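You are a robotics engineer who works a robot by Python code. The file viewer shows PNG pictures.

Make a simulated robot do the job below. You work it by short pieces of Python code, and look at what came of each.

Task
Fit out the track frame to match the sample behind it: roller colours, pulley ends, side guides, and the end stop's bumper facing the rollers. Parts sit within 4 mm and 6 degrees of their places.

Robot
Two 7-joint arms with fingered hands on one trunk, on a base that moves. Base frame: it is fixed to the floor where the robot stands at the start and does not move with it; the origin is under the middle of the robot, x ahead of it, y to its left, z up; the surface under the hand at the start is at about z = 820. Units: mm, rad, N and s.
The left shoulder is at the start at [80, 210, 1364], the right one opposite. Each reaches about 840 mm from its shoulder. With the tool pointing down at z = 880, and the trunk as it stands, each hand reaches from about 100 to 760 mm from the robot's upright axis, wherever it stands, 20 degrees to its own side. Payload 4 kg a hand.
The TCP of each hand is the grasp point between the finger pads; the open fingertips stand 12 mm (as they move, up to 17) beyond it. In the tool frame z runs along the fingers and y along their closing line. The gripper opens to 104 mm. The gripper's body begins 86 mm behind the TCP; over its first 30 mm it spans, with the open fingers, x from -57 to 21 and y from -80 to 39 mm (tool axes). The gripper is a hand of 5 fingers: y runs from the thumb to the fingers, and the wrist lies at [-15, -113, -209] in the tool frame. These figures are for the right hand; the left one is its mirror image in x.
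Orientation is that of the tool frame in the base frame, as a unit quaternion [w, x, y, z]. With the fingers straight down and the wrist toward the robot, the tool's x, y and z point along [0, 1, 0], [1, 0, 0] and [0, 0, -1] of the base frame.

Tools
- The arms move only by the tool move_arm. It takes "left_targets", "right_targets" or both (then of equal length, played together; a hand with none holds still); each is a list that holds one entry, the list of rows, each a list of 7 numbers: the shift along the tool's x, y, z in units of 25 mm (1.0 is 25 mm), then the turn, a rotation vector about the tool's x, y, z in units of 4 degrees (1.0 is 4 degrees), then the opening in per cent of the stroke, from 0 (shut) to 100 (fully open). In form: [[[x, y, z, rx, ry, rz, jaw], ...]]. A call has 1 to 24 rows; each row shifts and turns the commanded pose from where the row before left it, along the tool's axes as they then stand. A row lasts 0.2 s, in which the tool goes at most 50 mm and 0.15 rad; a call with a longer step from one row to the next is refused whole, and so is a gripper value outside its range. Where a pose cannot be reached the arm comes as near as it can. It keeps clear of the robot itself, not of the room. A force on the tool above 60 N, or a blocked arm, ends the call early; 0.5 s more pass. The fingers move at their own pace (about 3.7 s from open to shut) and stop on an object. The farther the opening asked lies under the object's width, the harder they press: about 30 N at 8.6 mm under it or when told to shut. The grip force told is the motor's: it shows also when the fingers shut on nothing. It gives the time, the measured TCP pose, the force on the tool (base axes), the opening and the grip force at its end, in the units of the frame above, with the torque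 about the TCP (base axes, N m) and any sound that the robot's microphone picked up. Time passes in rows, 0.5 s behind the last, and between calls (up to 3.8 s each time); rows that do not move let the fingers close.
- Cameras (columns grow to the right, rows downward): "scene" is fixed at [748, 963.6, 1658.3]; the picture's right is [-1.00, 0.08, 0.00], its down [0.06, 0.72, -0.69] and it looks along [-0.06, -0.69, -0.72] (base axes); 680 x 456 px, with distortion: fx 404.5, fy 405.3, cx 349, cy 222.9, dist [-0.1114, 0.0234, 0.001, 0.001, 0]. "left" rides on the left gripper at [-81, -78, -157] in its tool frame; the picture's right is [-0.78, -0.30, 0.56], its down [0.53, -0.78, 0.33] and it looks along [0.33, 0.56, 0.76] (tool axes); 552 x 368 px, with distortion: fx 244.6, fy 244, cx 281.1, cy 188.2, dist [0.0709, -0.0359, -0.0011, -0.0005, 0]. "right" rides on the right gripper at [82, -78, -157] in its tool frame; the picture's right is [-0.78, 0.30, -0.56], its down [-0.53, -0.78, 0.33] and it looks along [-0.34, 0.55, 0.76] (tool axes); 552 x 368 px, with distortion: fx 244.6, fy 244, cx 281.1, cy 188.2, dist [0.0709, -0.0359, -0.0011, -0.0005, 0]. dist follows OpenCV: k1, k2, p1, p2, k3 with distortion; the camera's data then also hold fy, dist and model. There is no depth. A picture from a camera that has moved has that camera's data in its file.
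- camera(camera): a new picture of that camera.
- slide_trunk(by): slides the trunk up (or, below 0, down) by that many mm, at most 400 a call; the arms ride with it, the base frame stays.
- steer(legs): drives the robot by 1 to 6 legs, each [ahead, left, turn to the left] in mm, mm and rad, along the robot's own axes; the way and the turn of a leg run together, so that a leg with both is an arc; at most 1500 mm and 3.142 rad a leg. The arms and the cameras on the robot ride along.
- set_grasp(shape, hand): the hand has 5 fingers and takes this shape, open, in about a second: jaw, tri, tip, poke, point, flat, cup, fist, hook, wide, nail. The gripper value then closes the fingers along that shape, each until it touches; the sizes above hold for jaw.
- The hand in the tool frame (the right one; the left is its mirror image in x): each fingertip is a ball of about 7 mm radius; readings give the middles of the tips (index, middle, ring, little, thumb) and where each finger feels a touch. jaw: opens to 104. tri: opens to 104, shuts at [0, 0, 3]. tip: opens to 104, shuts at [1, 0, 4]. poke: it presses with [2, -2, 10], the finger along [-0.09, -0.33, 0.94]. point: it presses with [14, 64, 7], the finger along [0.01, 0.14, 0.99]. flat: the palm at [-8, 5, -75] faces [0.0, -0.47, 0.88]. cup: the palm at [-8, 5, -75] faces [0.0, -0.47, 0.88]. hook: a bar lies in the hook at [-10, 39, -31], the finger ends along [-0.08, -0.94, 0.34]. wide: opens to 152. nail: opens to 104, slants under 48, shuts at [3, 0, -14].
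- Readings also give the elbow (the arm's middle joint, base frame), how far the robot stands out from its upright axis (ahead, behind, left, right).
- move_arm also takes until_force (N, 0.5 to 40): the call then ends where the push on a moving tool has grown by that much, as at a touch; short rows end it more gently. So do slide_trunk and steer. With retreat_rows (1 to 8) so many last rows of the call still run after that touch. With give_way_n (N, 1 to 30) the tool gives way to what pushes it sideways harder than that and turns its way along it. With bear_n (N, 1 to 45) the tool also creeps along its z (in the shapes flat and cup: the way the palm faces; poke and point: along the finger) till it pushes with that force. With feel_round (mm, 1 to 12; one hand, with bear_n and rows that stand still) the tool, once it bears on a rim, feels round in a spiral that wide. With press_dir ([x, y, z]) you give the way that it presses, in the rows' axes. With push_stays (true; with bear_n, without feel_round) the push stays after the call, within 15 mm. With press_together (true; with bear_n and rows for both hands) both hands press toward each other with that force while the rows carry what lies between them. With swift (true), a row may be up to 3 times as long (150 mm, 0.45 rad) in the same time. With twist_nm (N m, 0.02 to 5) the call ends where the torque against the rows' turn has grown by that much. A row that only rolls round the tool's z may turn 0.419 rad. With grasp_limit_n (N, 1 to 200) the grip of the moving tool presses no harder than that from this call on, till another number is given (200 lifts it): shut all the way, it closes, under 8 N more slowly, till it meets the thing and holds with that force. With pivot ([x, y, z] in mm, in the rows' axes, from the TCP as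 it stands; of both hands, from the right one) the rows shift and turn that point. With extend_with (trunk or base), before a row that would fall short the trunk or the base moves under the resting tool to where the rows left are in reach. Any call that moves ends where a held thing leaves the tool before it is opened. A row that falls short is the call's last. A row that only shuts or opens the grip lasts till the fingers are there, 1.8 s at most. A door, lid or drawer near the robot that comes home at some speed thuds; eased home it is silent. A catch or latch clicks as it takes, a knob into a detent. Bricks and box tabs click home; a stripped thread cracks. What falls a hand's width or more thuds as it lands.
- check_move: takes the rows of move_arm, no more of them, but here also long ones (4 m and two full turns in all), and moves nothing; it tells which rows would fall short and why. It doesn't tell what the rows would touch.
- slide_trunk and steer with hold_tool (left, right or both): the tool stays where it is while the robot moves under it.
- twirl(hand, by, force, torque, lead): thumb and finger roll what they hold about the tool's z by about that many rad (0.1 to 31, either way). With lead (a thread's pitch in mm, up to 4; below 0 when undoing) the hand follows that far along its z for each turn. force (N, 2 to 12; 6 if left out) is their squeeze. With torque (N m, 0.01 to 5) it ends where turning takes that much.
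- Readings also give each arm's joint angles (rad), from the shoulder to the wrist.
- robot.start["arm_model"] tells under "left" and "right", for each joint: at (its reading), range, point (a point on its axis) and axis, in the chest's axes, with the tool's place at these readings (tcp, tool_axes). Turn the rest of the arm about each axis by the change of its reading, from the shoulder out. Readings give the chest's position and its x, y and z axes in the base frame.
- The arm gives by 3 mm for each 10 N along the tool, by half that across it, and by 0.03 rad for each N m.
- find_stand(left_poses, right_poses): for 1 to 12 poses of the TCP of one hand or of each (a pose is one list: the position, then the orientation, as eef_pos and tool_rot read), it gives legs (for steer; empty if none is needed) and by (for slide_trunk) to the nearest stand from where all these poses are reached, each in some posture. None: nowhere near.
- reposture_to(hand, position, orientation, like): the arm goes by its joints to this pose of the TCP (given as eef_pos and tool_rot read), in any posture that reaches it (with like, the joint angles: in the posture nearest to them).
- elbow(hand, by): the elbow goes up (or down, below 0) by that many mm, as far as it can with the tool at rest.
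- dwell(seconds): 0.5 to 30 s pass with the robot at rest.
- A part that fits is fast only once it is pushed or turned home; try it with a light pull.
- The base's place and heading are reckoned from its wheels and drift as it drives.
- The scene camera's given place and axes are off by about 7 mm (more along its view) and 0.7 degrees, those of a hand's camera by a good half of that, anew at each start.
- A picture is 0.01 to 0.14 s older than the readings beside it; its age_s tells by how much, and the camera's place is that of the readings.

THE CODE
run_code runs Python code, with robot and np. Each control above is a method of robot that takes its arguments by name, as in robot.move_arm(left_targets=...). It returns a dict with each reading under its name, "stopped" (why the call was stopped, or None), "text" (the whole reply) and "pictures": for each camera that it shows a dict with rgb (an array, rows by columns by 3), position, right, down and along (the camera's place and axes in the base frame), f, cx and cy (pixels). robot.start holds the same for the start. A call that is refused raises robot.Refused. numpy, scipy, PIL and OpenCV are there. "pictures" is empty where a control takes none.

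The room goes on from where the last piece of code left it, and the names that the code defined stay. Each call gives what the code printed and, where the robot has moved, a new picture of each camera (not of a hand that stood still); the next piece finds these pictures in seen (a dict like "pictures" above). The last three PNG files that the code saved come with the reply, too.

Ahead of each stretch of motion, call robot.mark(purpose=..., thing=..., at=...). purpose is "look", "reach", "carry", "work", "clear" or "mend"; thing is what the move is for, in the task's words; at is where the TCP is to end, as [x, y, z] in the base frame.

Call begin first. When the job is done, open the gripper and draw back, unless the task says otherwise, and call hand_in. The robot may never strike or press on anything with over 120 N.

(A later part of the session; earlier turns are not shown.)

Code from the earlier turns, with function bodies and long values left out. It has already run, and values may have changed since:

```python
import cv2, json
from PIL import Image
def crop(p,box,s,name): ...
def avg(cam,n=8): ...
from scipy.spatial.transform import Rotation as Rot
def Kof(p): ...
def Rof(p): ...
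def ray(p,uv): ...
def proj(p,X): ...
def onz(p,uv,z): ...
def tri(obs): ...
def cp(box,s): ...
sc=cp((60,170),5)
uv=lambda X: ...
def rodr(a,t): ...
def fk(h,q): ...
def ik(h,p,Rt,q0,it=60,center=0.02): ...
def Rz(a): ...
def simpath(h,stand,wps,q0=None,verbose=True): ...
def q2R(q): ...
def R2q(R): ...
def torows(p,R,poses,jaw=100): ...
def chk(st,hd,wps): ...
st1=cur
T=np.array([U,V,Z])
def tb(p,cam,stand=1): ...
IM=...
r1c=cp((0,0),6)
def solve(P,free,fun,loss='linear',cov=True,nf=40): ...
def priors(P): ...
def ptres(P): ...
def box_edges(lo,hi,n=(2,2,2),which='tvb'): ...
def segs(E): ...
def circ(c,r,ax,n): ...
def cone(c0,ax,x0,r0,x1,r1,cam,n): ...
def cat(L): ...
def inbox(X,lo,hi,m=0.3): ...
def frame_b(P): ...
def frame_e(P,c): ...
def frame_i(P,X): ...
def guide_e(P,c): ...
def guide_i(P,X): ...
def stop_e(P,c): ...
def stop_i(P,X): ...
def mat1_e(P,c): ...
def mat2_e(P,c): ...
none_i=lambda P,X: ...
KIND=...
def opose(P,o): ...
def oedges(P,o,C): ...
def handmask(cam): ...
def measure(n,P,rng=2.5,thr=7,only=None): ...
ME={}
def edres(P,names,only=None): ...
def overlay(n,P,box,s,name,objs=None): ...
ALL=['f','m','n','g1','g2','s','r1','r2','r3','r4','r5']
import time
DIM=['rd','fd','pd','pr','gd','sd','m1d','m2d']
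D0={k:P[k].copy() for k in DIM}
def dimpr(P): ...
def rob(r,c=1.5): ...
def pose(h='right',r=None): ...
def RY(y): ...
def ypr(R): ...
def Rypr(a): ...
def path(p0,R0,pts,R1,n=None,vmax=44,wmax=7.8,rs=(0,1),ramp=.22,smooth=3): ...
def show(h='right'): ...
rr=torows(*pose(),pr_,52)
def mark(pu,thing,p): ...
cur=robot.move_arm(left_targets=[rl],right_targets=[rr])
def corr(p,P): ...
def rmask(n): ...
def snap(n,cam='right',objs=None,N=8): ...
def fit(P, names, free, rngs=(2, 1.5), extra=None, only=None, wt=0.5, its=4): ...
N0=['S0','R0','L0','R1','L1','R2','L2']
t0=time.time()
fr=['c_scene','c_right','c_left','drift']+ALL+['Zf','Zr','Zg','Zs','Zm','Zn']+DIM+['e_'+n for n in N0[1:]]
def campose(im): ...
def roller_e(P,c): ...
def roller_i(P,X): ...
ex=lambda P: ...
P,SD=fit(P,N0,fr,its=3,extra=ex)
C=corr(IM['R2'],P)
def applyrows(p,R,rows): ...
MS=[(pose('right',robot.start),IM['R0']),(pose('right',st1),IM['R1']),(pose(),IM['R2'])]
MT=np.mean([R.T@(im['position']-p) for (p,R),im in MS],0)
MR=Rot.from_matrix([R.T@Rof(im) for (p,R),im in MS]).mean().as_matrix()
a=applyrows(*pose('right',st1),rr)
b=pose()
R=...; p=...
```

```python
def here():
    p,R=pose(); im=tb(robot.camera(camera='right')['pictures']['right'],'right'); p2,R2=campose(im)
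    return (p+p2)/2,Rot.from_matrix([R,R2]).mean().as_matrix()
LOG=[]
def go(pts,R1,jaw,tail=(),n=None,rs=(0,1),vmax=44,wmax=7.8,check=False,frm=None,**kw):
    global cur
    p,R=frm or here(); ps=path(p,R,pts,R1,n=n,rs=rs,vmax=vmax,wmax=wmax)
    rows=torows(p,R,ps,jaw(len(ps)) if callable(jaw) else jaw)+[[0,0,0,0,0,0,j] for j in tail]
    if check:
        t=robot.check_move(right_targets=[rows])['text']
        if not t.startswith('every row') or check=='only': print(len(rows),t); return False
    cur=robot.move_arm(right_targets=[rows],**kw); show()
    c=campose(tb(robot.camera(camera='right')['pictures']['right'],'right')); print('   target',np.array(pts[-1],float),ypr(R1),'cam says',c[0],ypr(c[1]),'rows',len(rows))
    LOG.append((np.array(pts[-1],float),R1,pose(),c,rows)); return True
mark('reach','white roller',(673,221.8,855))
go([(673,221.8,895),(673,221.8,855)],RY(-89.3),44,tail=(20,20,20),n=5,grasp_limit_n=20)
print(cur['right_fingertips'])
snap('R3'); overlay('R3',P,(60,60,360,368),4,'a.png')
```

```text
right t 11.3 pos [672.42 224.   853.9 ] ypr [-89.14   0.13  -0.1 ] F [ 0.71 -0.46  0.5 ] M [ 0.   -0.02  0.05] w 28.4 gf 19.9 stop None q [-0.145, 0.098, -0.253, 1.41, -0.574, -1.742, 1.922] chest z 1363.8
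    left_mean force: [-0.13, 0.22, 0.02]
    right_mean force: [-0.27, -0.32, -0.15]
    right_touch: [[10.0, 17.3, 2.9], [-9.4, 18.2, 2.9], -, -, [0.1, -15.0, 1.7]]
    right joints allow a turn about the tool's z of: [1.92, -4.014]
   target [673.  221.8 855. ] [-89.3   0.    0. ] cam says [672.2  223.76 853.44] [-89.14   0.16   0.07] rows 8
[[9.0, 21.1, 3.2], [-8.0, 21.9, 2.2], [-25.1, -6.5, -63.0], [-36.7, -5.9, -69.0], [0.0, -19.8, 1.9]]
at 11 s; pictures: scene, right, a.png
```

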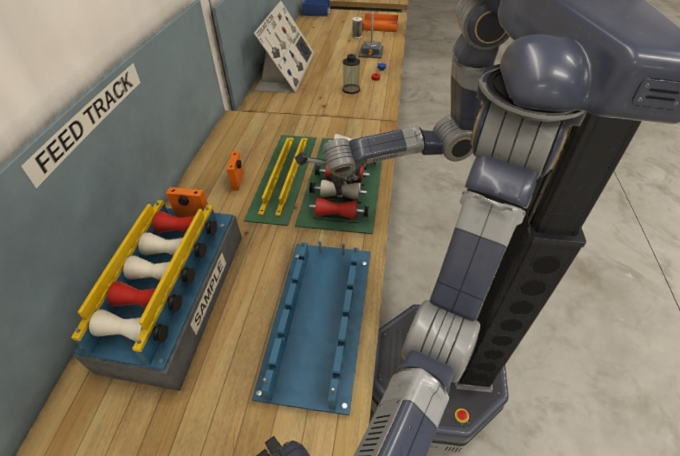

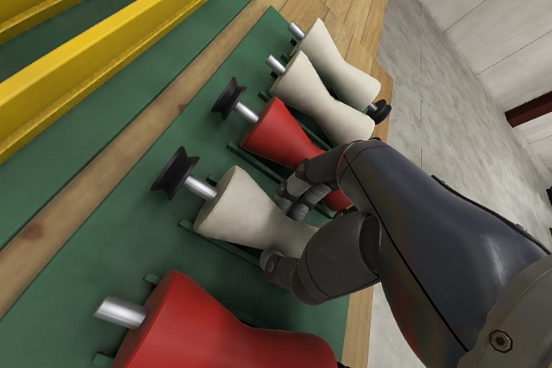

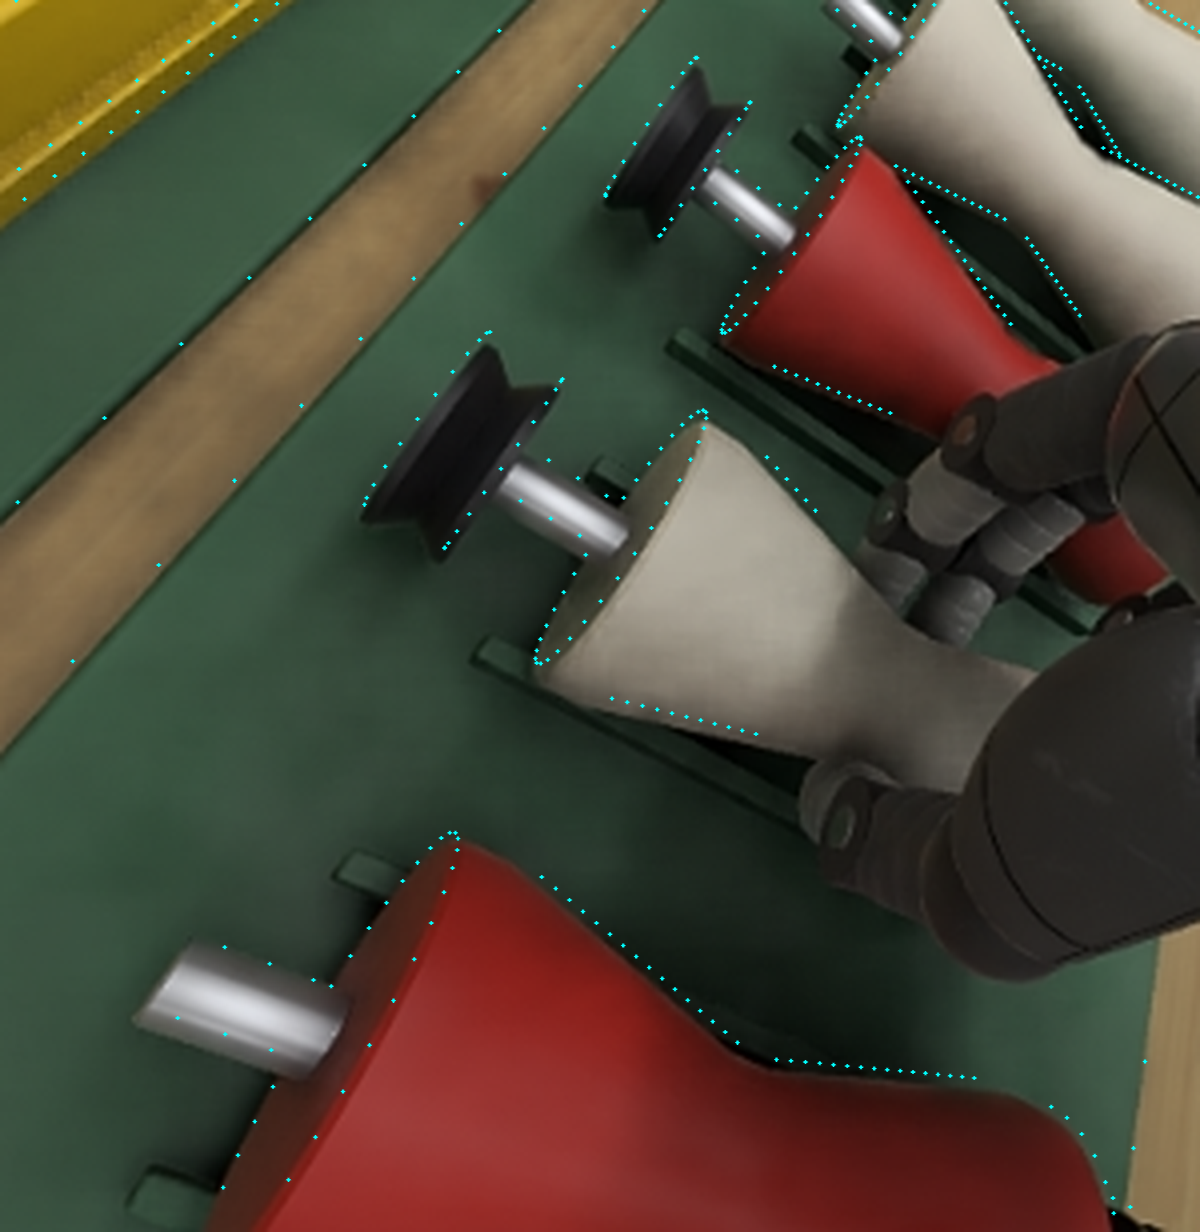

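```python
import inspect
ESIG=np.array([1,1,1,.15,.15,.15])
def fit(P,names,free,rngs=(2,1.5),extra=None,only=None,wt=.5,its=3,quiet=False):
    DEP={'rd':'r','fd':'f','pd':'f','pr':'f','gd':'g','sd':'s','m1d':'m','m2d':'n'}
    for rng in rngs:
        for n in names: ME[n]=measure(n,P,rng,only=only,thr=5)
        for it in range(its):
            sz=[np.size(P[k]) for k in free]; off=np.r_[0,np.cumsum(sz)]
            def bump(k,i,d=1e-3):
                Q=dict(P)
                if np.ndim(P[k]): Q[k]=np.array(P[k],float); Q[k][i]+=d
                else: Q[k]=P[k]+d
                return Q
            Js=[];rs=[]
            for n in names:
                for o in ME[n]:
                    if not len(ME[n][o]['idx']): continue
                    r0=edres(P,[n],[o]); J=np.zeros((len(r0),off[-1]))
                    for j,k in enumerate(free):
                        if k in(o,'c_'+IM[n]['cam'],'e_'+n) or (k=='Z'+o[0] and len(P[o])==3) or DEP.get(k)==o[0] or (k=='drift' and IM[n]['stand']==0):
                            for i in range(sz[j]): J[:,off[j]+i]=(edres(bump(k,i),[n],[o])-r0)/1e-3
                    w=wt/np.sqrt(1+(r0/max(1.2,rng*.8))**2); Js.append(J*w[:,None]); rs.append(r0*w)
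            pf=lambda P:np.concatenate([priors(P),dimpr(P)]+[P[k]/ESIG for k in free if k[:2]=='e_']+([np.atleast_1d(extra(P))] if extra else []))
            r0=pf(P); Js.append(np.stack([(pf(bump(k,i))-r0)/1e-3 for j,k in enumerate(free) for i in range(sz[j])],1)); rs.append(r0)
            J=np.vstack(Js); r=np.concatenate(rs); Cv=np.linalg.inv(J.T@J+1e-4*np.eye(off[-1])); d=-Cv@J.T@r
            P=dict(P); SD={}
            for j,k in enumerate(free):
                P[k]=P[k]+(d[off[j]:off[j+1]] if np.ndim(P[k]) else d[off[j]]); SD[k]=np.sqrt(np.diag(Cv))[off[j]:off[j+1]]
    if not quiet: print({n:(round(float(np.median(abs(edres(P,[n])))*.4),2),len(edres(P,[n]))) for n in names})
    return P,SD
def tcp_of(n):
    im=IM[n]; C=corr(im,P); c=P['c_right']; R=Rof(C)@Rot.from_rotvec(np.radians(c[3:])).as_matrix().T; pos=C['position']-R@c[:3]
    Rt=R@MR.T; return pos-Rt@MT,Rt
MT=np.array([81.3,-78.2,-156.8])
D0['rd']=P['rd'].copy()
P['e_R3']=np.zeros(6); P['rh3']=np.r_[P['r2'][:2],P['Zr'],P['r2'][2],0,0]; IM['R3']['objs']=[o for o in ALL if o!='r2']+['rh3']
P,SD=fit(P,['R3'],['e_R3'],rngs=(6,4,2))
N0=['S0','R0','L0','R1','L1','R2','L2','R3']
GL=['c_scene','c_right','c_left','drift']+ALL+['Zf','Zr','Zg','Zs','Zm','Zn']+DIM
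ex=lambda P:np.r_[(P['rd'][4]-4)/.02,[P[k][4]/.1 for k in P if k[:2]=='rh'],(P['fd'][2]-70)/.1]
fr=GL+['e_'+n for n in N0[1:]]+['rh3']
P,SD=fit(P,N0,fr,extra=ex)
for k in fr: print(k,np.round(P[k],2),np.round(SD[k],2))
a=applyrows(*tcp_of('R1'),rr); b=tcp_of('R2'); print(a[0],ypr(a[1]),b[0],ypr(b[1]))
a=applyrows(*tcp_of('R2'),LOG[-1][-1]); b=tcp_of('R3'); print(a[0],ypr(a[1]),b[0],ypr(b[1]))
print('roller in tool',b[1].T@(P['rh3'][:3]-b[0]))
```

```text
{'R3': (0.16, 637)}
{'S0': (0.17, 1935), 'R0': (0.11, 1573), 'L0': (0.19, 1034), 'R1': (0.14, 782), 'L1': (0.08, 286), 'R2': (0.1, 923), 'L2': (0.13, 152), 'R3': (0.1, 634)}
c_scene [ 0.47  0.3   4.45 -0.77 -0.36 -0.51] [2.82 2.21 2.34 0.07 0.11 0.13]
c_right [ 0.86 -1.8   2.28 -0.34  0.    0.13] [1.36 1.06 1.79 0.11 0.09 0.12]
c_left [-0.16 -0.05  0.37 -0.28  0.16 -0.12] [1.54 1.24 1.92 0.12 0.12 0.13]
drift [-8.06  0.5   0.27] [1.49 1.61 0.12]
f [658.68 646.41   0.53] [1.02 0.95 0.13]
m [673.08 142.04   0.58] [1.08 1.01 0.14]
n [868.61 144.07   0.55] [1.12 1.1  0.15]
g1 [838.22 143.93   0.55] [1.08 1.04 0.14]
g2 [887.84 147.36   0.53] [1.11 1.08 0.14]
s [1007.15  191.17   99.35] [1.16 1.18 0.44]
r1 [671.81 300.79   0.78] [0.91 0.9  0.16]
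r2 [672.85 222.59 180.63] [0.97 0.93 0.18]
r3 [673.65 141.31 180.73] [1.07 0.97 0.18]
r4 [674.46  61.55   0.73] [1.19 1.02 0.18]
r5 [675.18 -16.44   0.83] [1.32 1.09 0.2 ]
Zf 880.1 [2.19]
Zr 854.62 [2.2]
Zg 837.09 [2.22]
Zs 905.59 [2.25]
Zm 826.64 [2.22]
Zn 824.25 [2.25]
rd [56.26 25.1  14.67  2.08  4.   78.   77.75 90.68 16.5  11.75] [0.1  0.09 0.36 1.46 0.02 1.5  0.15 0.17 0.11 0.43]
fd [  65.29   14.07   69.97   10.89  189.95  174.75   16.   -205.53   30.17  -11.     54.74] [0.13 0.16 0.08 0.28 0.4  0.58 1.5  0.59 0.3  1.5  0.49]
pd [ 100.81 -226.36  194.93] [0.2  0.46 0.41]
pr [1.87 3.86] [0.28 0.23]
gd [  7.63 189.48   8.28   3.86 149.75  25.83 174.77   3.22] [0.1  0.39 0.15 0.04 0.38 0.2  0.36 0.17]
sd [44.76 11.   83.4  30.06  4.28 16.81 12.41  8.14] [0.27 0.27 0.63 0.42 0.31 0.71 0.4  0.68]
m1d [110.19 214.63] [0.2 0.4]
m2d [ 65.56 215.17] [0.18 0.45]
e_R0 [-0.03  0.01 -0.22  0.04  0.05 -0.04] [0.88 0.9  0.7  0.1  0.09 0.12]
e_L0 [-0.04  0.04  0.07 -0.1   0.01  0.01] [0.86 0.9  0.77 0.11 0.1  0.12]
e_R1 [ 0.22  0.21 -0.32  0.08  0.07  0.02] [0.89 0.89 0.67 0.11 0.11 0.09]
e_L1 [ 0.01 -0.08  0.11  0.05  0.06 -0.02] [0.83 0.86 0.72 0.11 0.11 0.1 ]
e_R2 [-0.48  0.45 -0.08  0.02  0.08 -0.05] [0.7  0.69 0.56 0.09 0.09 0.08]
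e_L2 [ 0.08  0.01 -0.17 -0.   -0.03  0.06] [0.88 0.85 0.8  0.12 0.12 0.11]
e_R3 [ 0.25 -0.59  0.69 -0.08  0.06  0.  ] [0.7  0.68 0.59 0.09 0.09 0.08]
rh3 [672.77 222.82 854.54 180.99  -0.     0.19] [0.98 0.98 2.28 0.31 0.1  0.3 ]
[672.89 222.44 923.59] [-89.33  -0.1   -0.01] [671.34 220.15 925.01] [-89.54  -0.18  -0.04]
[672.17 221.99 854.62] [-89.3    0.03   0.03] [671.81 222.9  854.03] [-89.14   0.09   0.12]
roller in tool [ 0.95  0.09 -0.51]
at 11 s; pictures: none, as the robot has not moved
```

```python
def fpt(x,y,z): t,R=opose(P,'f'); return t+R@np.array([x,y,z],float)
def slot(i,z): return fpt(0,(i-3)*70,z)
s5=slot(5,33)+[1,0,0]
mark('carry','white roller',slot(5,-10))
go([(672,222.8,925)],RY(-89.3),20,n=4)
ok=go([(668,330,955),s5+[0,-30,48],s5],RY(90.3),20,wmax=8.5,rs=(0,.99),check=True)
if ok:
    LEFTON=[o for o in ALL if o!='r2']
    snap('R4',objs=LEFTON+['rh4']); P['e_R4']=np.zeros(6); p,R=here(); P['rh4']=np.r_[p+R@[1,0,-.5],ypr(R)[0]-90,0,0]
    overlay('R4',P,(0,0,400,368),3,'a.png')
```

```text
right t 12.6 pos [671.31 223.46 926.6 ] ypr [-89.14   0.13  -0.1 ] F [-0.23  1.08 -3.2 ] M [-0.01 -0.01  0.01] w 27.6 gf 20.1 stop None q [-0.143, 0.126, -0.25, 1.627, -0.606, -1.941, 1.777] chest z 1363.8
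    right_touch: [[10.2, 17.2, 2.8], [-8.7, 17.0, 2.9], -, -, [-0.3, -15.3, 2.1]]
    right joints allow a turn about the tool's z of: [0.175, -3.316]
   target [672.  222.8 925. ] [-89.3   0.    0. ] cam says [671.54 223.5  926.44] [-89.09   0.26   0.14] rows 4
right t 18.4 pos [660.44 783.94 912.8 ] ypr [90.07 -0.24  0.09] F [ 0.25  0.26 -1.9 ] M [ 0.04 -0.02 -0.01] w 27.4 gf 20.2 stop None q [-0.911, 1.072, -0.553, 0.187, 1.007, -0.726, -0.845] chest z 1362.7
    right_touch: [[9.9, 17.1, 3.4], [-9.1, 17.1, 3.6], -, -, [0.1, -15.1, 2.2]]
    right joints allow a turn about the tool's z of: [0.0, 0.0]
   target [658.39 786.4  913.1 ] [90.3  0.   0. ] cam says [661.96 783.98 912.72] [90.03 -0.09  0.04] rows 24
at 18 s; pictures: scene, right, a.png
```

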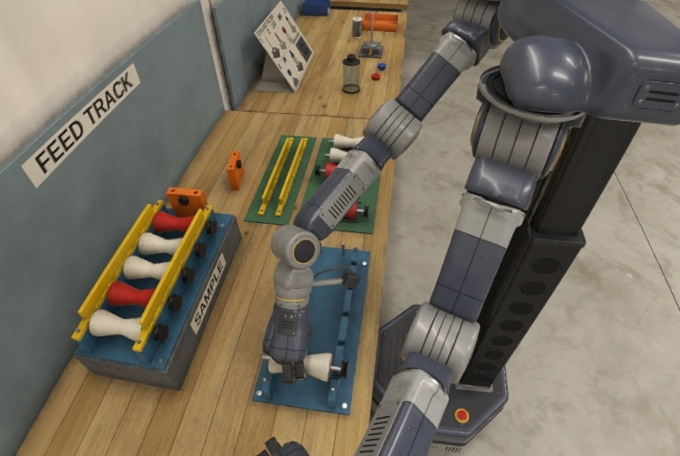

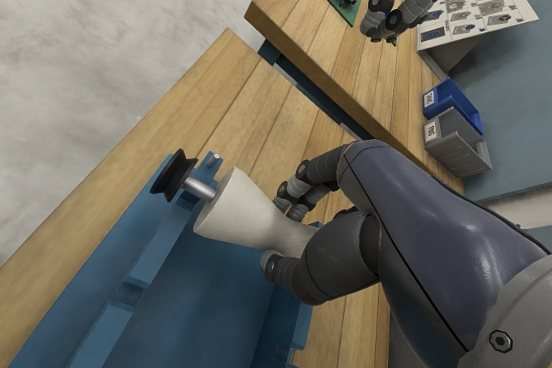

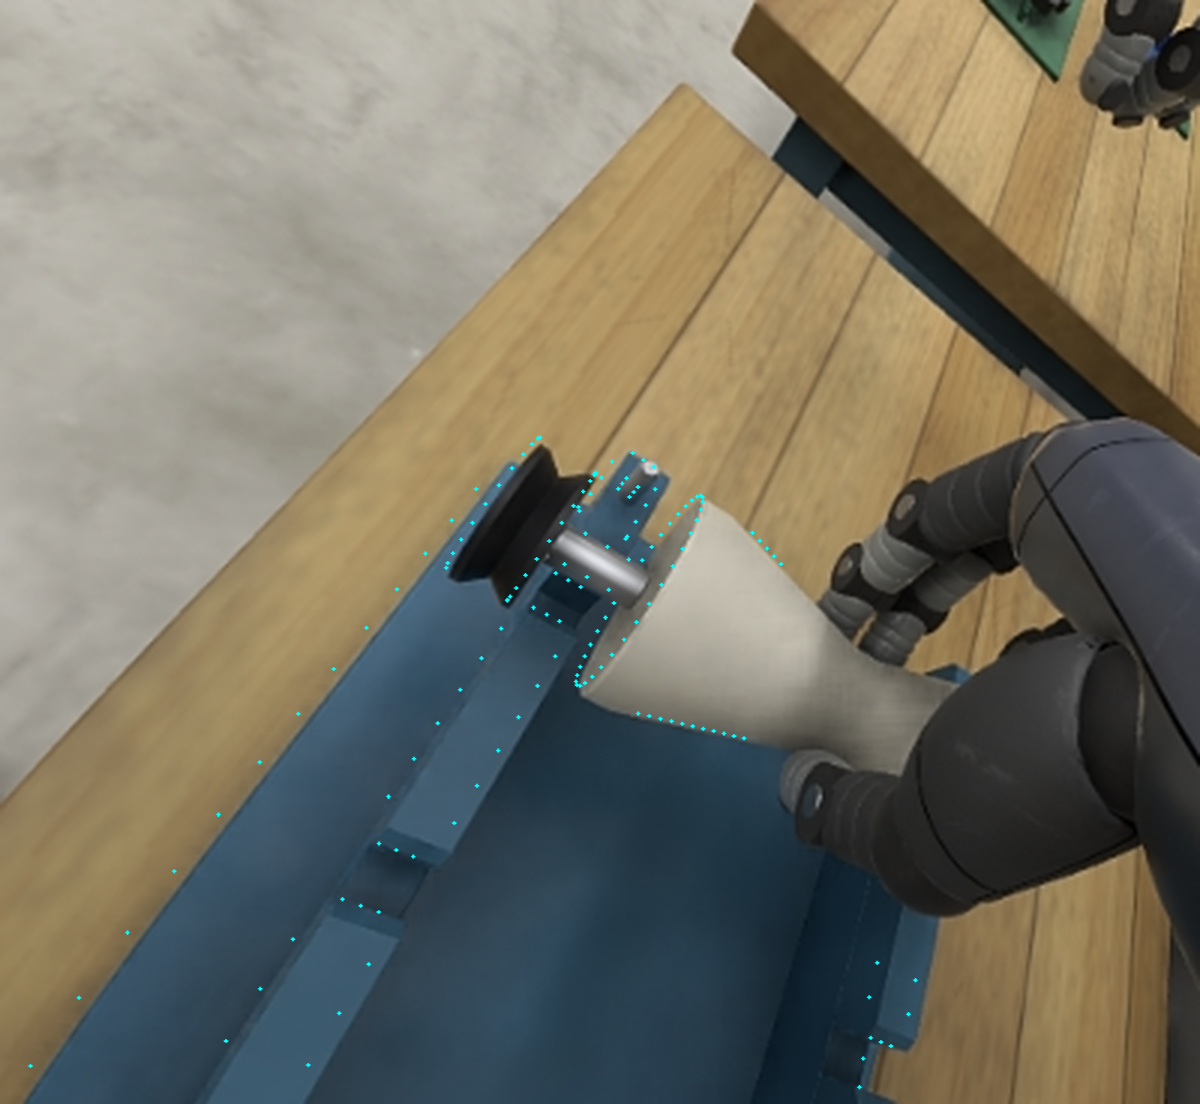

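```python
snap('S4','scene',objs=['f','rh4']); snap('L4','left',objs=['f','rh4'])
a=IM['R4']['rgb'][130:368,40:260].astype(float); a=np.clip(a*1.7,0,255).astype(np.uint8); crop(a,(0,0,220,238),5,'a.png')
overlay('S4',P,(240,320,380,425),8,'b.png'); overlay('L4',P,(270,0,470,160),6,'c.png')
go([slot(5,-12)],RY(90.5),20,check='only')
```

```text
2 right hand would fall short: row 1, 2 (row 1: joint 4 at its end (1 is at the shoulder); short by 10.0 mm and 0.0 rad; the last pose is in reach with the trunk moved by -50.0 mm; with extend_with the robot looks for a place from which the rows are in reach)
right fingertips at the last pose, as now bent (base frame): [[801.0, 657.0, 862.0], [818.0, 654.0, 862.0], [830.0, 626.0, 932.0], [841.0, 622.0, 937.0], [802.0, 615.0, 864.0]]
at 18 s; pictures: scene, a.png, b.png, c.png
```

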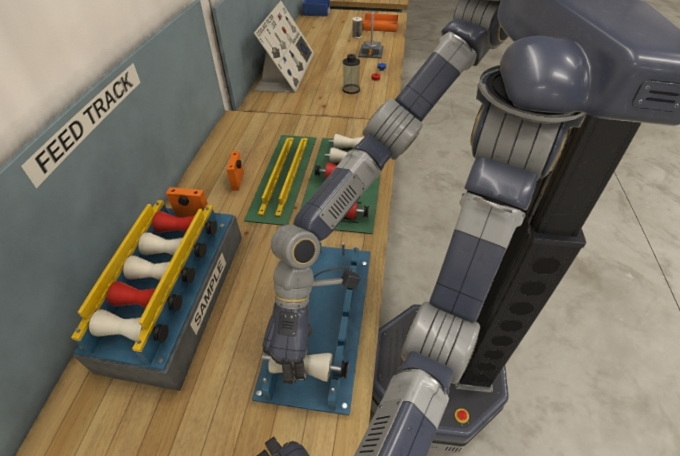

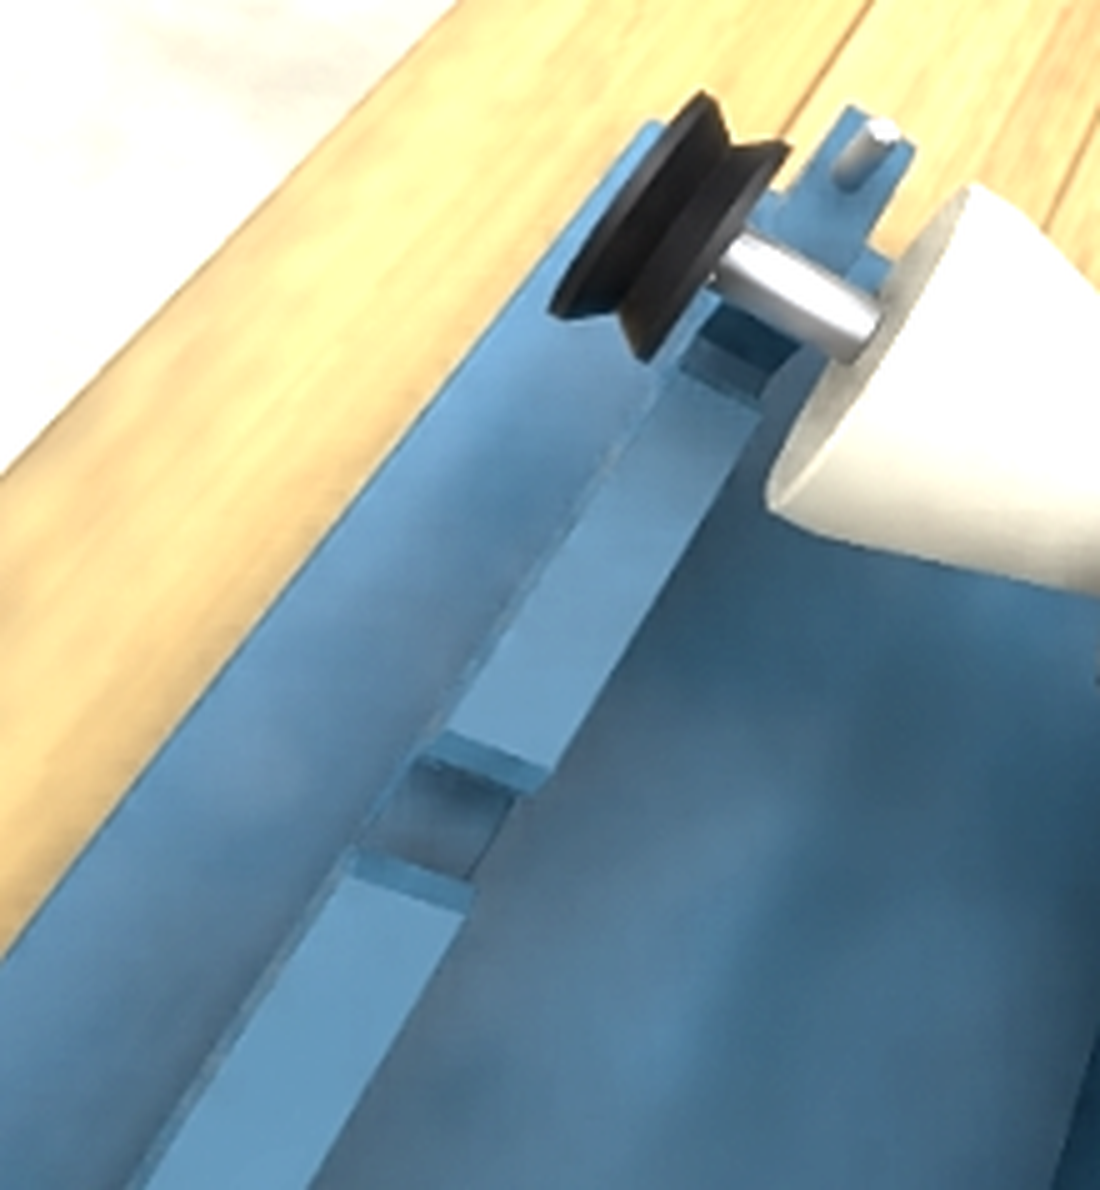

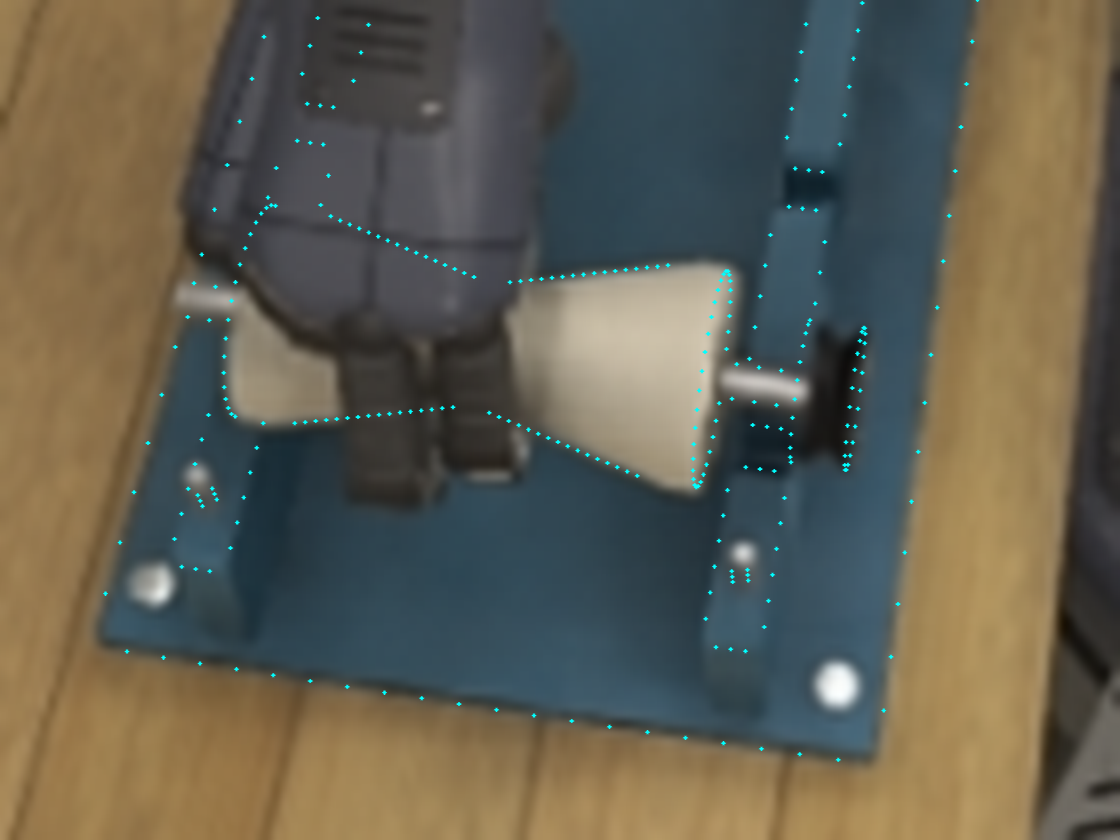

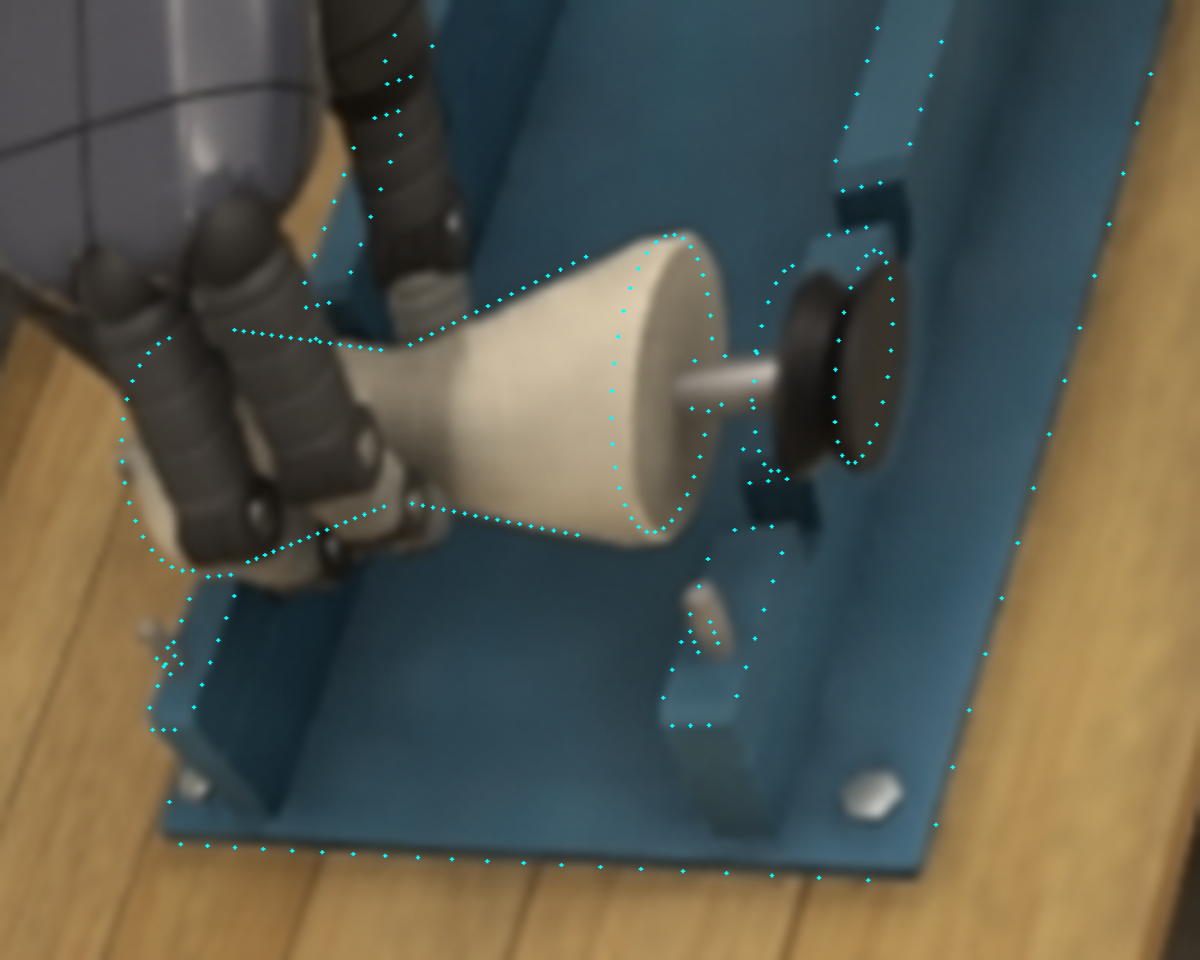

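```python
def omask(n):
    im=IM[n]; p,R=im['pose']; C=corr(im,P); m=np.zeros(im['rgb'].shape[:2],np.uint8); tp=np.array(im['tips'])
    caps=[((-15,-113,-209),(-15,-40,-120),48),((0,-40,-120),(0,15,-72),27),((-35,-40,-120),(-35,15,-72),27),((-35,15,-72),(-35,15,-40),22),((0,-35,-100),tp[4]+[0,-12,-30],16),(tp[4]+[0,-12,-30],tp[4],12),((0,-78,-165),(85,-85,-165),12),((85,-85,-165),(85,-85,-165),26)]
    for t in tp[:4]:
        if t[2]>-35: caps+=[((t[0],28,-65),t+[0,18,-32],13),(t+[0,18,-32],t,11)]
    if 'elbow' in im: caps.append(((-15,-113,-209),R.T@(im['elbow']-p),48))
    for a,b,r in caps:
        for s in np.linspace(0,1,14):
            X=p+R@(np.array(a)*(1-s)+np.array(b)*s); d=X-C['position']; z=d@C['along']
            if z/np.linalg.norm(d)<.55: continue
            q=proj(C,X)[0]; cv2.circle(m,(int(q[0]),int(q[1])),int(r*C['f']/z+1.5),1,-1)
    return m>0
def snap(n,cam='right',objs=None,N=8):
    IM[n]=tb(avg(cam,N),cam,0 if cam=='scene' else 1); IM[n].update(objs=list(objs or ALL),name=n,pose=here(),tips=cur['right_fingertips'],elbow=T@np.array(cur['right_elbow']))
    IM[n]['mask']=rmask(n) if cam=='right' else omask(n)
    if cam=='left': IM[n]['mask']|=handmask('left')
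    if cam!='scene': P['e_'+n]=np.zeros(6)
snap('S4','scene',objs=['f','rh4']); snap('L4','left',objs=['f','rh4'])
def frame_e(P,c):
    g,w,pit,sw,L,pv,ph,sv,su,sh,h=P['fd']; pu,p0,p1=P['pd']; r1_,r2_,ch=P['pr']; S=[]
    for s in(-1,1):
        ys=[-L]+[i*pit+d*(sw/2+ch) for i in range(-2,3) for d in(-1,1)]+[L]; x0,x1=s*g-w/2,s*g+w/2
        for i in range(6): S+=[((x,ys[2*i],0),(x,ys[2*i+1],0),8) for x in(x0,x1)]
        S+=[((x0,y,0),(x1,y,0),4) for y in(-L,L)]
        S+=[((x0,i*pit+d*sw/2,-ch),(x1,i*pit+d*sw/2,-ch),4) for i in range(-2,3) for d in(-1,1)]
    E=[segs(S),box_edges((-pu,p0,-h-4),(pu,p1,-h),(24,40,1),'t')]
    for s in(-1,1):
        E+=[cone((s*su,sv,0),2,-h+3,r2_,sh-3,r2_,c,10)]
        for t in(-1,1): E+=[cone((s*g,t*pv,0),2,0,r1_,ph-2,r1_,c,4)]
    return cat(E)
def frame_i(P,X):
    g,w,pit,sw,L,pv,ph,sv,su,sh,h=P['fd']; pu,p0,p1=P['pd']; ch=P['pr'][2]
    x,y,z=X[...,0],X[...,1],X[...,2]
    sl=(abs(y)<2.3*pit)&(abs((y+pit/2)%pit-pit/2)<sw/2+.3+np.clip(z+ch,0,None))&(z>-18)
    return ((abs(abs(x)-g)<w/2-.3)&(abs(y)<L-.3)&(z<-.3)&(z>-h-1)&~sl)|inbox(X,(-pu,p0,-h-4),(pu,p1,-h))
KIND['f']=(frame_e,frame_i)
P['pr']=np.array([2.5,4,3.]); D0['pr']=P['pr'].copy(); P['fd'][3]=9.6; D0['fd']=P['fd'].copy()
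P['e_R4']=np.array([-2.,1,0,0,0,0]); P['rh4'][:2]+=[-2,1]
P,SD=fit(P,['R4','L4'],['e_R4','e_L4'],rngs=(4,2.5),only=['f'])
P,SD=fit(P,['R4','L4','S4'],['rh4'],rngs=(4,2.5),extra=ex)
N0+=['R4','L4','S4']
def glob(): 
    global P,SD
    fr=GL+['e_'+n for n in N0 if n[0]!='S']+sorted({o for n in N0 for o in IM[n]['objs']}-set(GL))
    P,SD=fit(P,N0,fr,extra=ex)
    for k in fr: print(k,np.round(P[k],2))
glob()
def rel(o):
    t,R=opose(P,'f'); a=P[o]; return np.r_[R.T@(a[:3]-t),a[3]-P['f'][2],a[4:]]
print('rel',rel('rh4'),SD['rh4']); b=tcp_of('R4'); print(b[0],ypr(b[1]),b[1].T@(P['rh4'][:3]-b[0]))
overlay('R4',P,(0,120,340,368),4,'a.png'); overlay('L4',P,(270,0,470,160),6,'c.png')
```

```text
{'R4': (0.23, 90), 'L4': (0.2, 126)}
{'R4': (0.19, 182), 'L4': (0.26, 233), 'S4': (0.26, 358)}
{'S0': (0.17, 2052), 'R0': (0.11, 1579), 'L0': (0.18, 1072), 'R1': (0.14, 788), 'L1': (0.09, 371), 'R2': (0.09, 924), 'L2': (0.12, 195), 'R3': (0.09, 634), 'R4': (0.13, 181), 'L4': (0.12, 227), 'S4': (0.17, 353)}
c_scene [ 0.99  1.14  4.51 -0.74 -0.39 -0.49]
c_right [ 0.27 -2.03  2.01 -0.3  -0.02  0.16]
c_left [-0.65 -0.52  0.72 -0.32  0.12 -0.12]
drift [-7.35  0.35  0.26]
f [659.34 646.19   0.56]
m [673.92 142.53   0.59]
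n [869.34 144.52   0.57]
g1 [838.93 144.44   0.57]
g2 [888.55 147.84   0.55]
s [1007.75  191.65   99.38]
r1 [672.76 301.17   0.72]
r2 [673.62 223.03 180.65]
r3 [674.45 141.81 180.73]
r4 [675.26  62.11   0.73]
r5 [676.03 -15.83   0.82]
Zf 881.17
Zr 855.09
Zg 837.69
Zs 906.2
Zm 827.13
Zn 824.88
rd [56.27 25.03 14.65  2.08  4.   78.   77.71 90.62 16.51 11.93]
fd [  65.19   14.02   69.99   10.87  190.32  174.41   16.   -204.96   30.23  -11.     54.67]
pd [ 100.54 -226.17  195.73]
pr [2.24 3.74 1.74]
gd [  7.63 189.34   8.26   3.86 149.66  25.78 174.64   3.23]
sd [44.74 10.99 83.3  30.05  4.28 16.8  12.4   8.13]
m1d [110.12 214.47]
m2d [ 65.54 215.  ]
e_R0 [ 0.26  0.05 -0.24  0.    0.03 -0.05]
e_L0 [-0.3  -0.03  0.12 -0.11 -0.01 -0.02]
e_R1 [ 0.54 -0.02 -0.33  0.01  0.02  0.02]
e_L1 [ 0.13 -0.59  0.03  0.01  0.05 -0.02]
e_R2 [-0.67  0.73  0.33  0.04  0.08 -0.04]
e_L2 [ 0.07  0.13 -0.15  0.02 -0.06  0.07]
e_R3 [ 0.11 -0.3   1.15 -0.06  0.05  0.01]
e_R4 [-0.68 -0.04 -0.88 -0.02  0.11 -0.02]
e_L4 [0.57 0.09 0.06 0.04 0.01 0.04]
rh3 [673.51 223.29 855.07 181.11   0.     0.23]
rh4 [659.48 783.57 911.89   0.13  -0.    -1.28]
rel [  1.48 137.37  30.72  -0.43  -0.    -1.28] [0.77 0.66 2.16 0.2  0.1  0.23]
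[661.02 783.86 911.67] [90.01 -0.11  0.15] [ 1.54 -0.29 -0.22]
at 18 s; pictures: a.png, c.png
```

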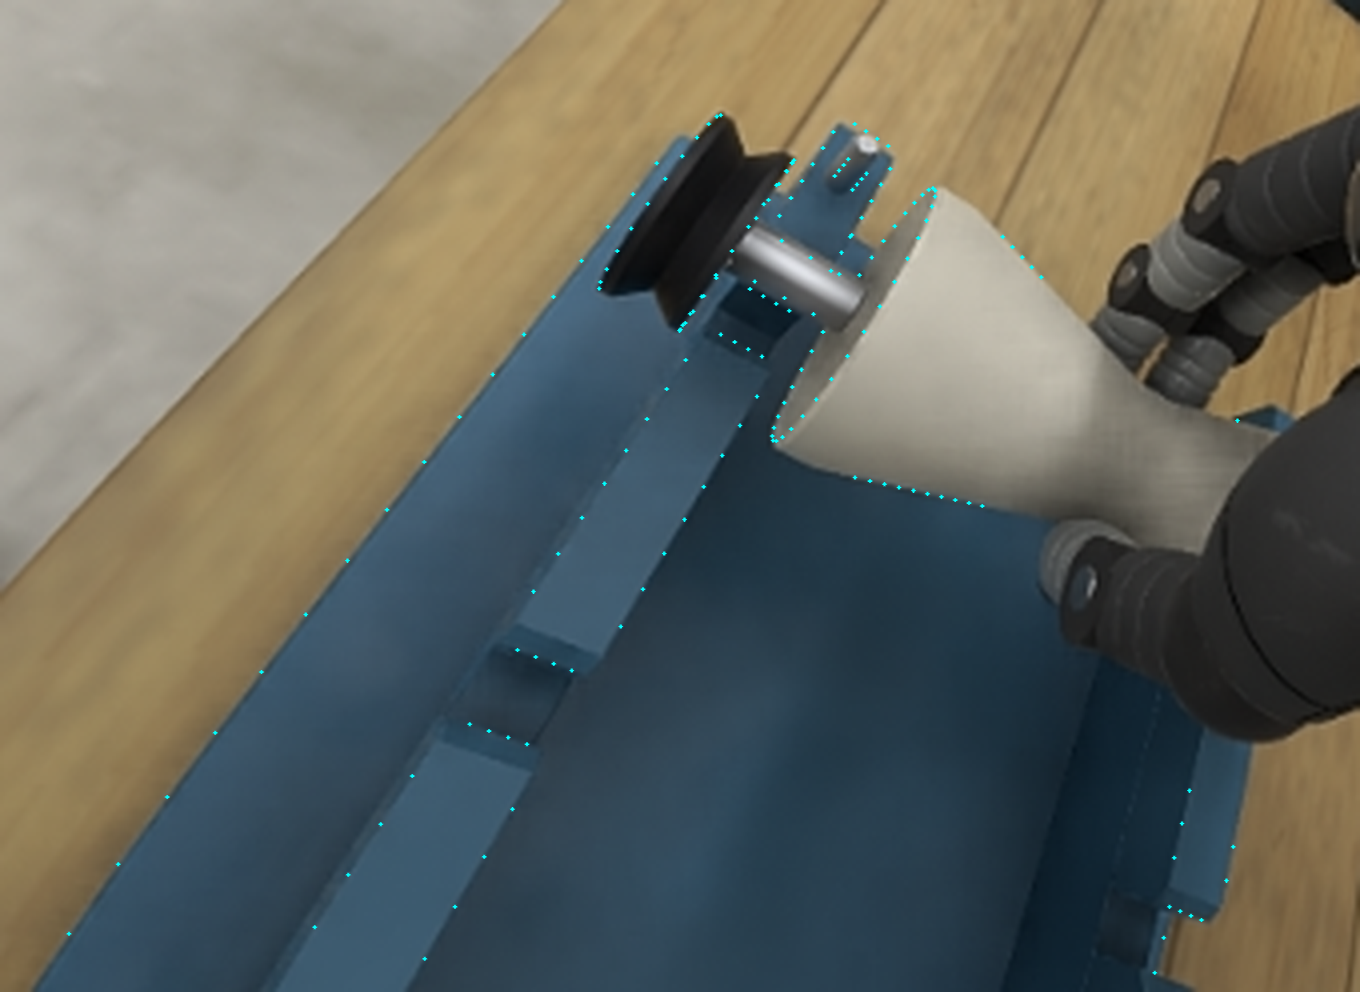

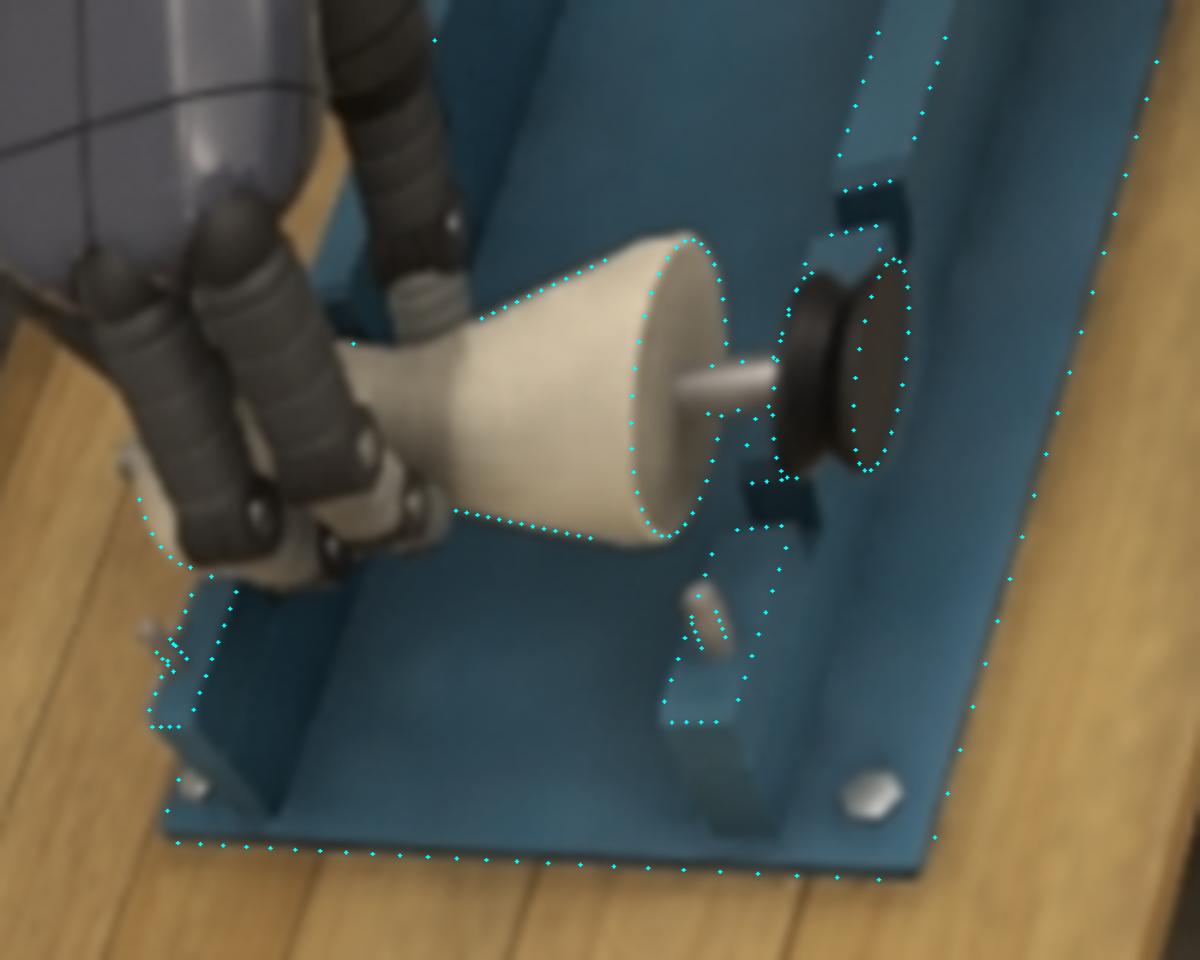

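```python
C0=corr(IM['S0'],P); C1=corr(IM['R1'],P)
a,_=tri([(C0,sc(735,187)),(C1,r1c(756,501))]); b,_=tri([(C0,sc(485,163)),(C1,r1c(1064,233))]); print(a,b,_)
Q=dict(P); c=(a+b)/2+Rz(.57)@[0,175,-16]; Q['fs']=np.r_[c,.57,0,0]
SO=['fs','gs1','gs2','ss']+['rs%d'%i for i in range(1,6)]
for i in range(1,6): Q['rs%d'%i]=np.r_[c+Rz(.57)@[0,(i-3)*70,-11],.57,0,0]
Q['gs1']=np.r_[c+Rz(.57)@[-65,0,8],.57,0,0]; Q['gs2']=np.r_[c+Rz(.57)@[65,0,8],.57,0,0]; Q['ss']=np.r_[c+Rz(.57)@[0,-205,28.5],.57,0,0]
for n in('S0','R1','L1','L2'):
    IM[n+'x']=dict(IM[n]); IM[n+'x']['objs']=SO
NX=[n+'x' for n in('S0','R1','L1','L2')]
Q,_=fit(Q,NX,SO,rngs=(3,2,1.5),extra=lambda P:np.concatenate([(P[o][3:]-[.57,0,0])/.05 for o in SO]))
for o in SO: print(o,Q[o],Rz(-.57)@(Q[o][:3]-Q['fs'][:3]))
overlay('R1x',Q,(0,0,220,180),6,'a.png')
C=corr(IM['R4'],P); r4=cp((40,130),5)
t,R=opose(P,'f')
for px in[(490,840),(505,815),(778,372)]:
    o,d=ray(C,r4(*px)); o=R.T@(o-t); d=R.T@d; print(o+d*(-58.2-o[0])/d[0])
```

```text
[953.88 474.62 989.27] [1085.62  475.76  988.63] [array([-0.1, -0.1]), array([-0.2,  0.2])]
{'S0x': (0.18, 1275), 'R1x': (0.3, 531), 'L1x': (0.27, 902), 'L2x': (0.25, 491)}
fs [1019.72  649.94  971.94    0.54    0.06   -0.01] [0. 0. 0.]
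gs1 [952.95 648.83 981.16   0.5    0.03   0.01] [-66.78  -0.44   9.22]
gs2 [1084.94  650.53  981.11    0.52    0.06    0.  ] [65.21 -0.06  9.17]
ss [1020.32  445.2  1004.34    0.56   -0.     -0.  ] [  -1.44 -204.73   32.4 ]
rs1 [1020.04  509.76  957.13    0.57    0.      0.01] [  -1.08 -140.18  -14.82]
rs2 [1019.4   579.41  956.87    0.57   -0.      0.  ] [ -1.02 -70.52 -15.07]
rs3 [1018.2   649.89  958.47    0.57   -0.     -0.  ] [ -1.53  -0.03 -13.47]
rs4 [1017.71  719.74  958.35    0.58    0.      0.01] [ -1.32  69.83 -13.6 ]
rs5 [1017.22  789.61  958.46    0.57    0.      0.  ] [ -1.11 139.69 -13.48]
[-58.2   70.07 -22.08]
[-58.2   73.37 -22.18]
[-58.2  144.61 -13.56]
at 18 s; pictures: a.png
```

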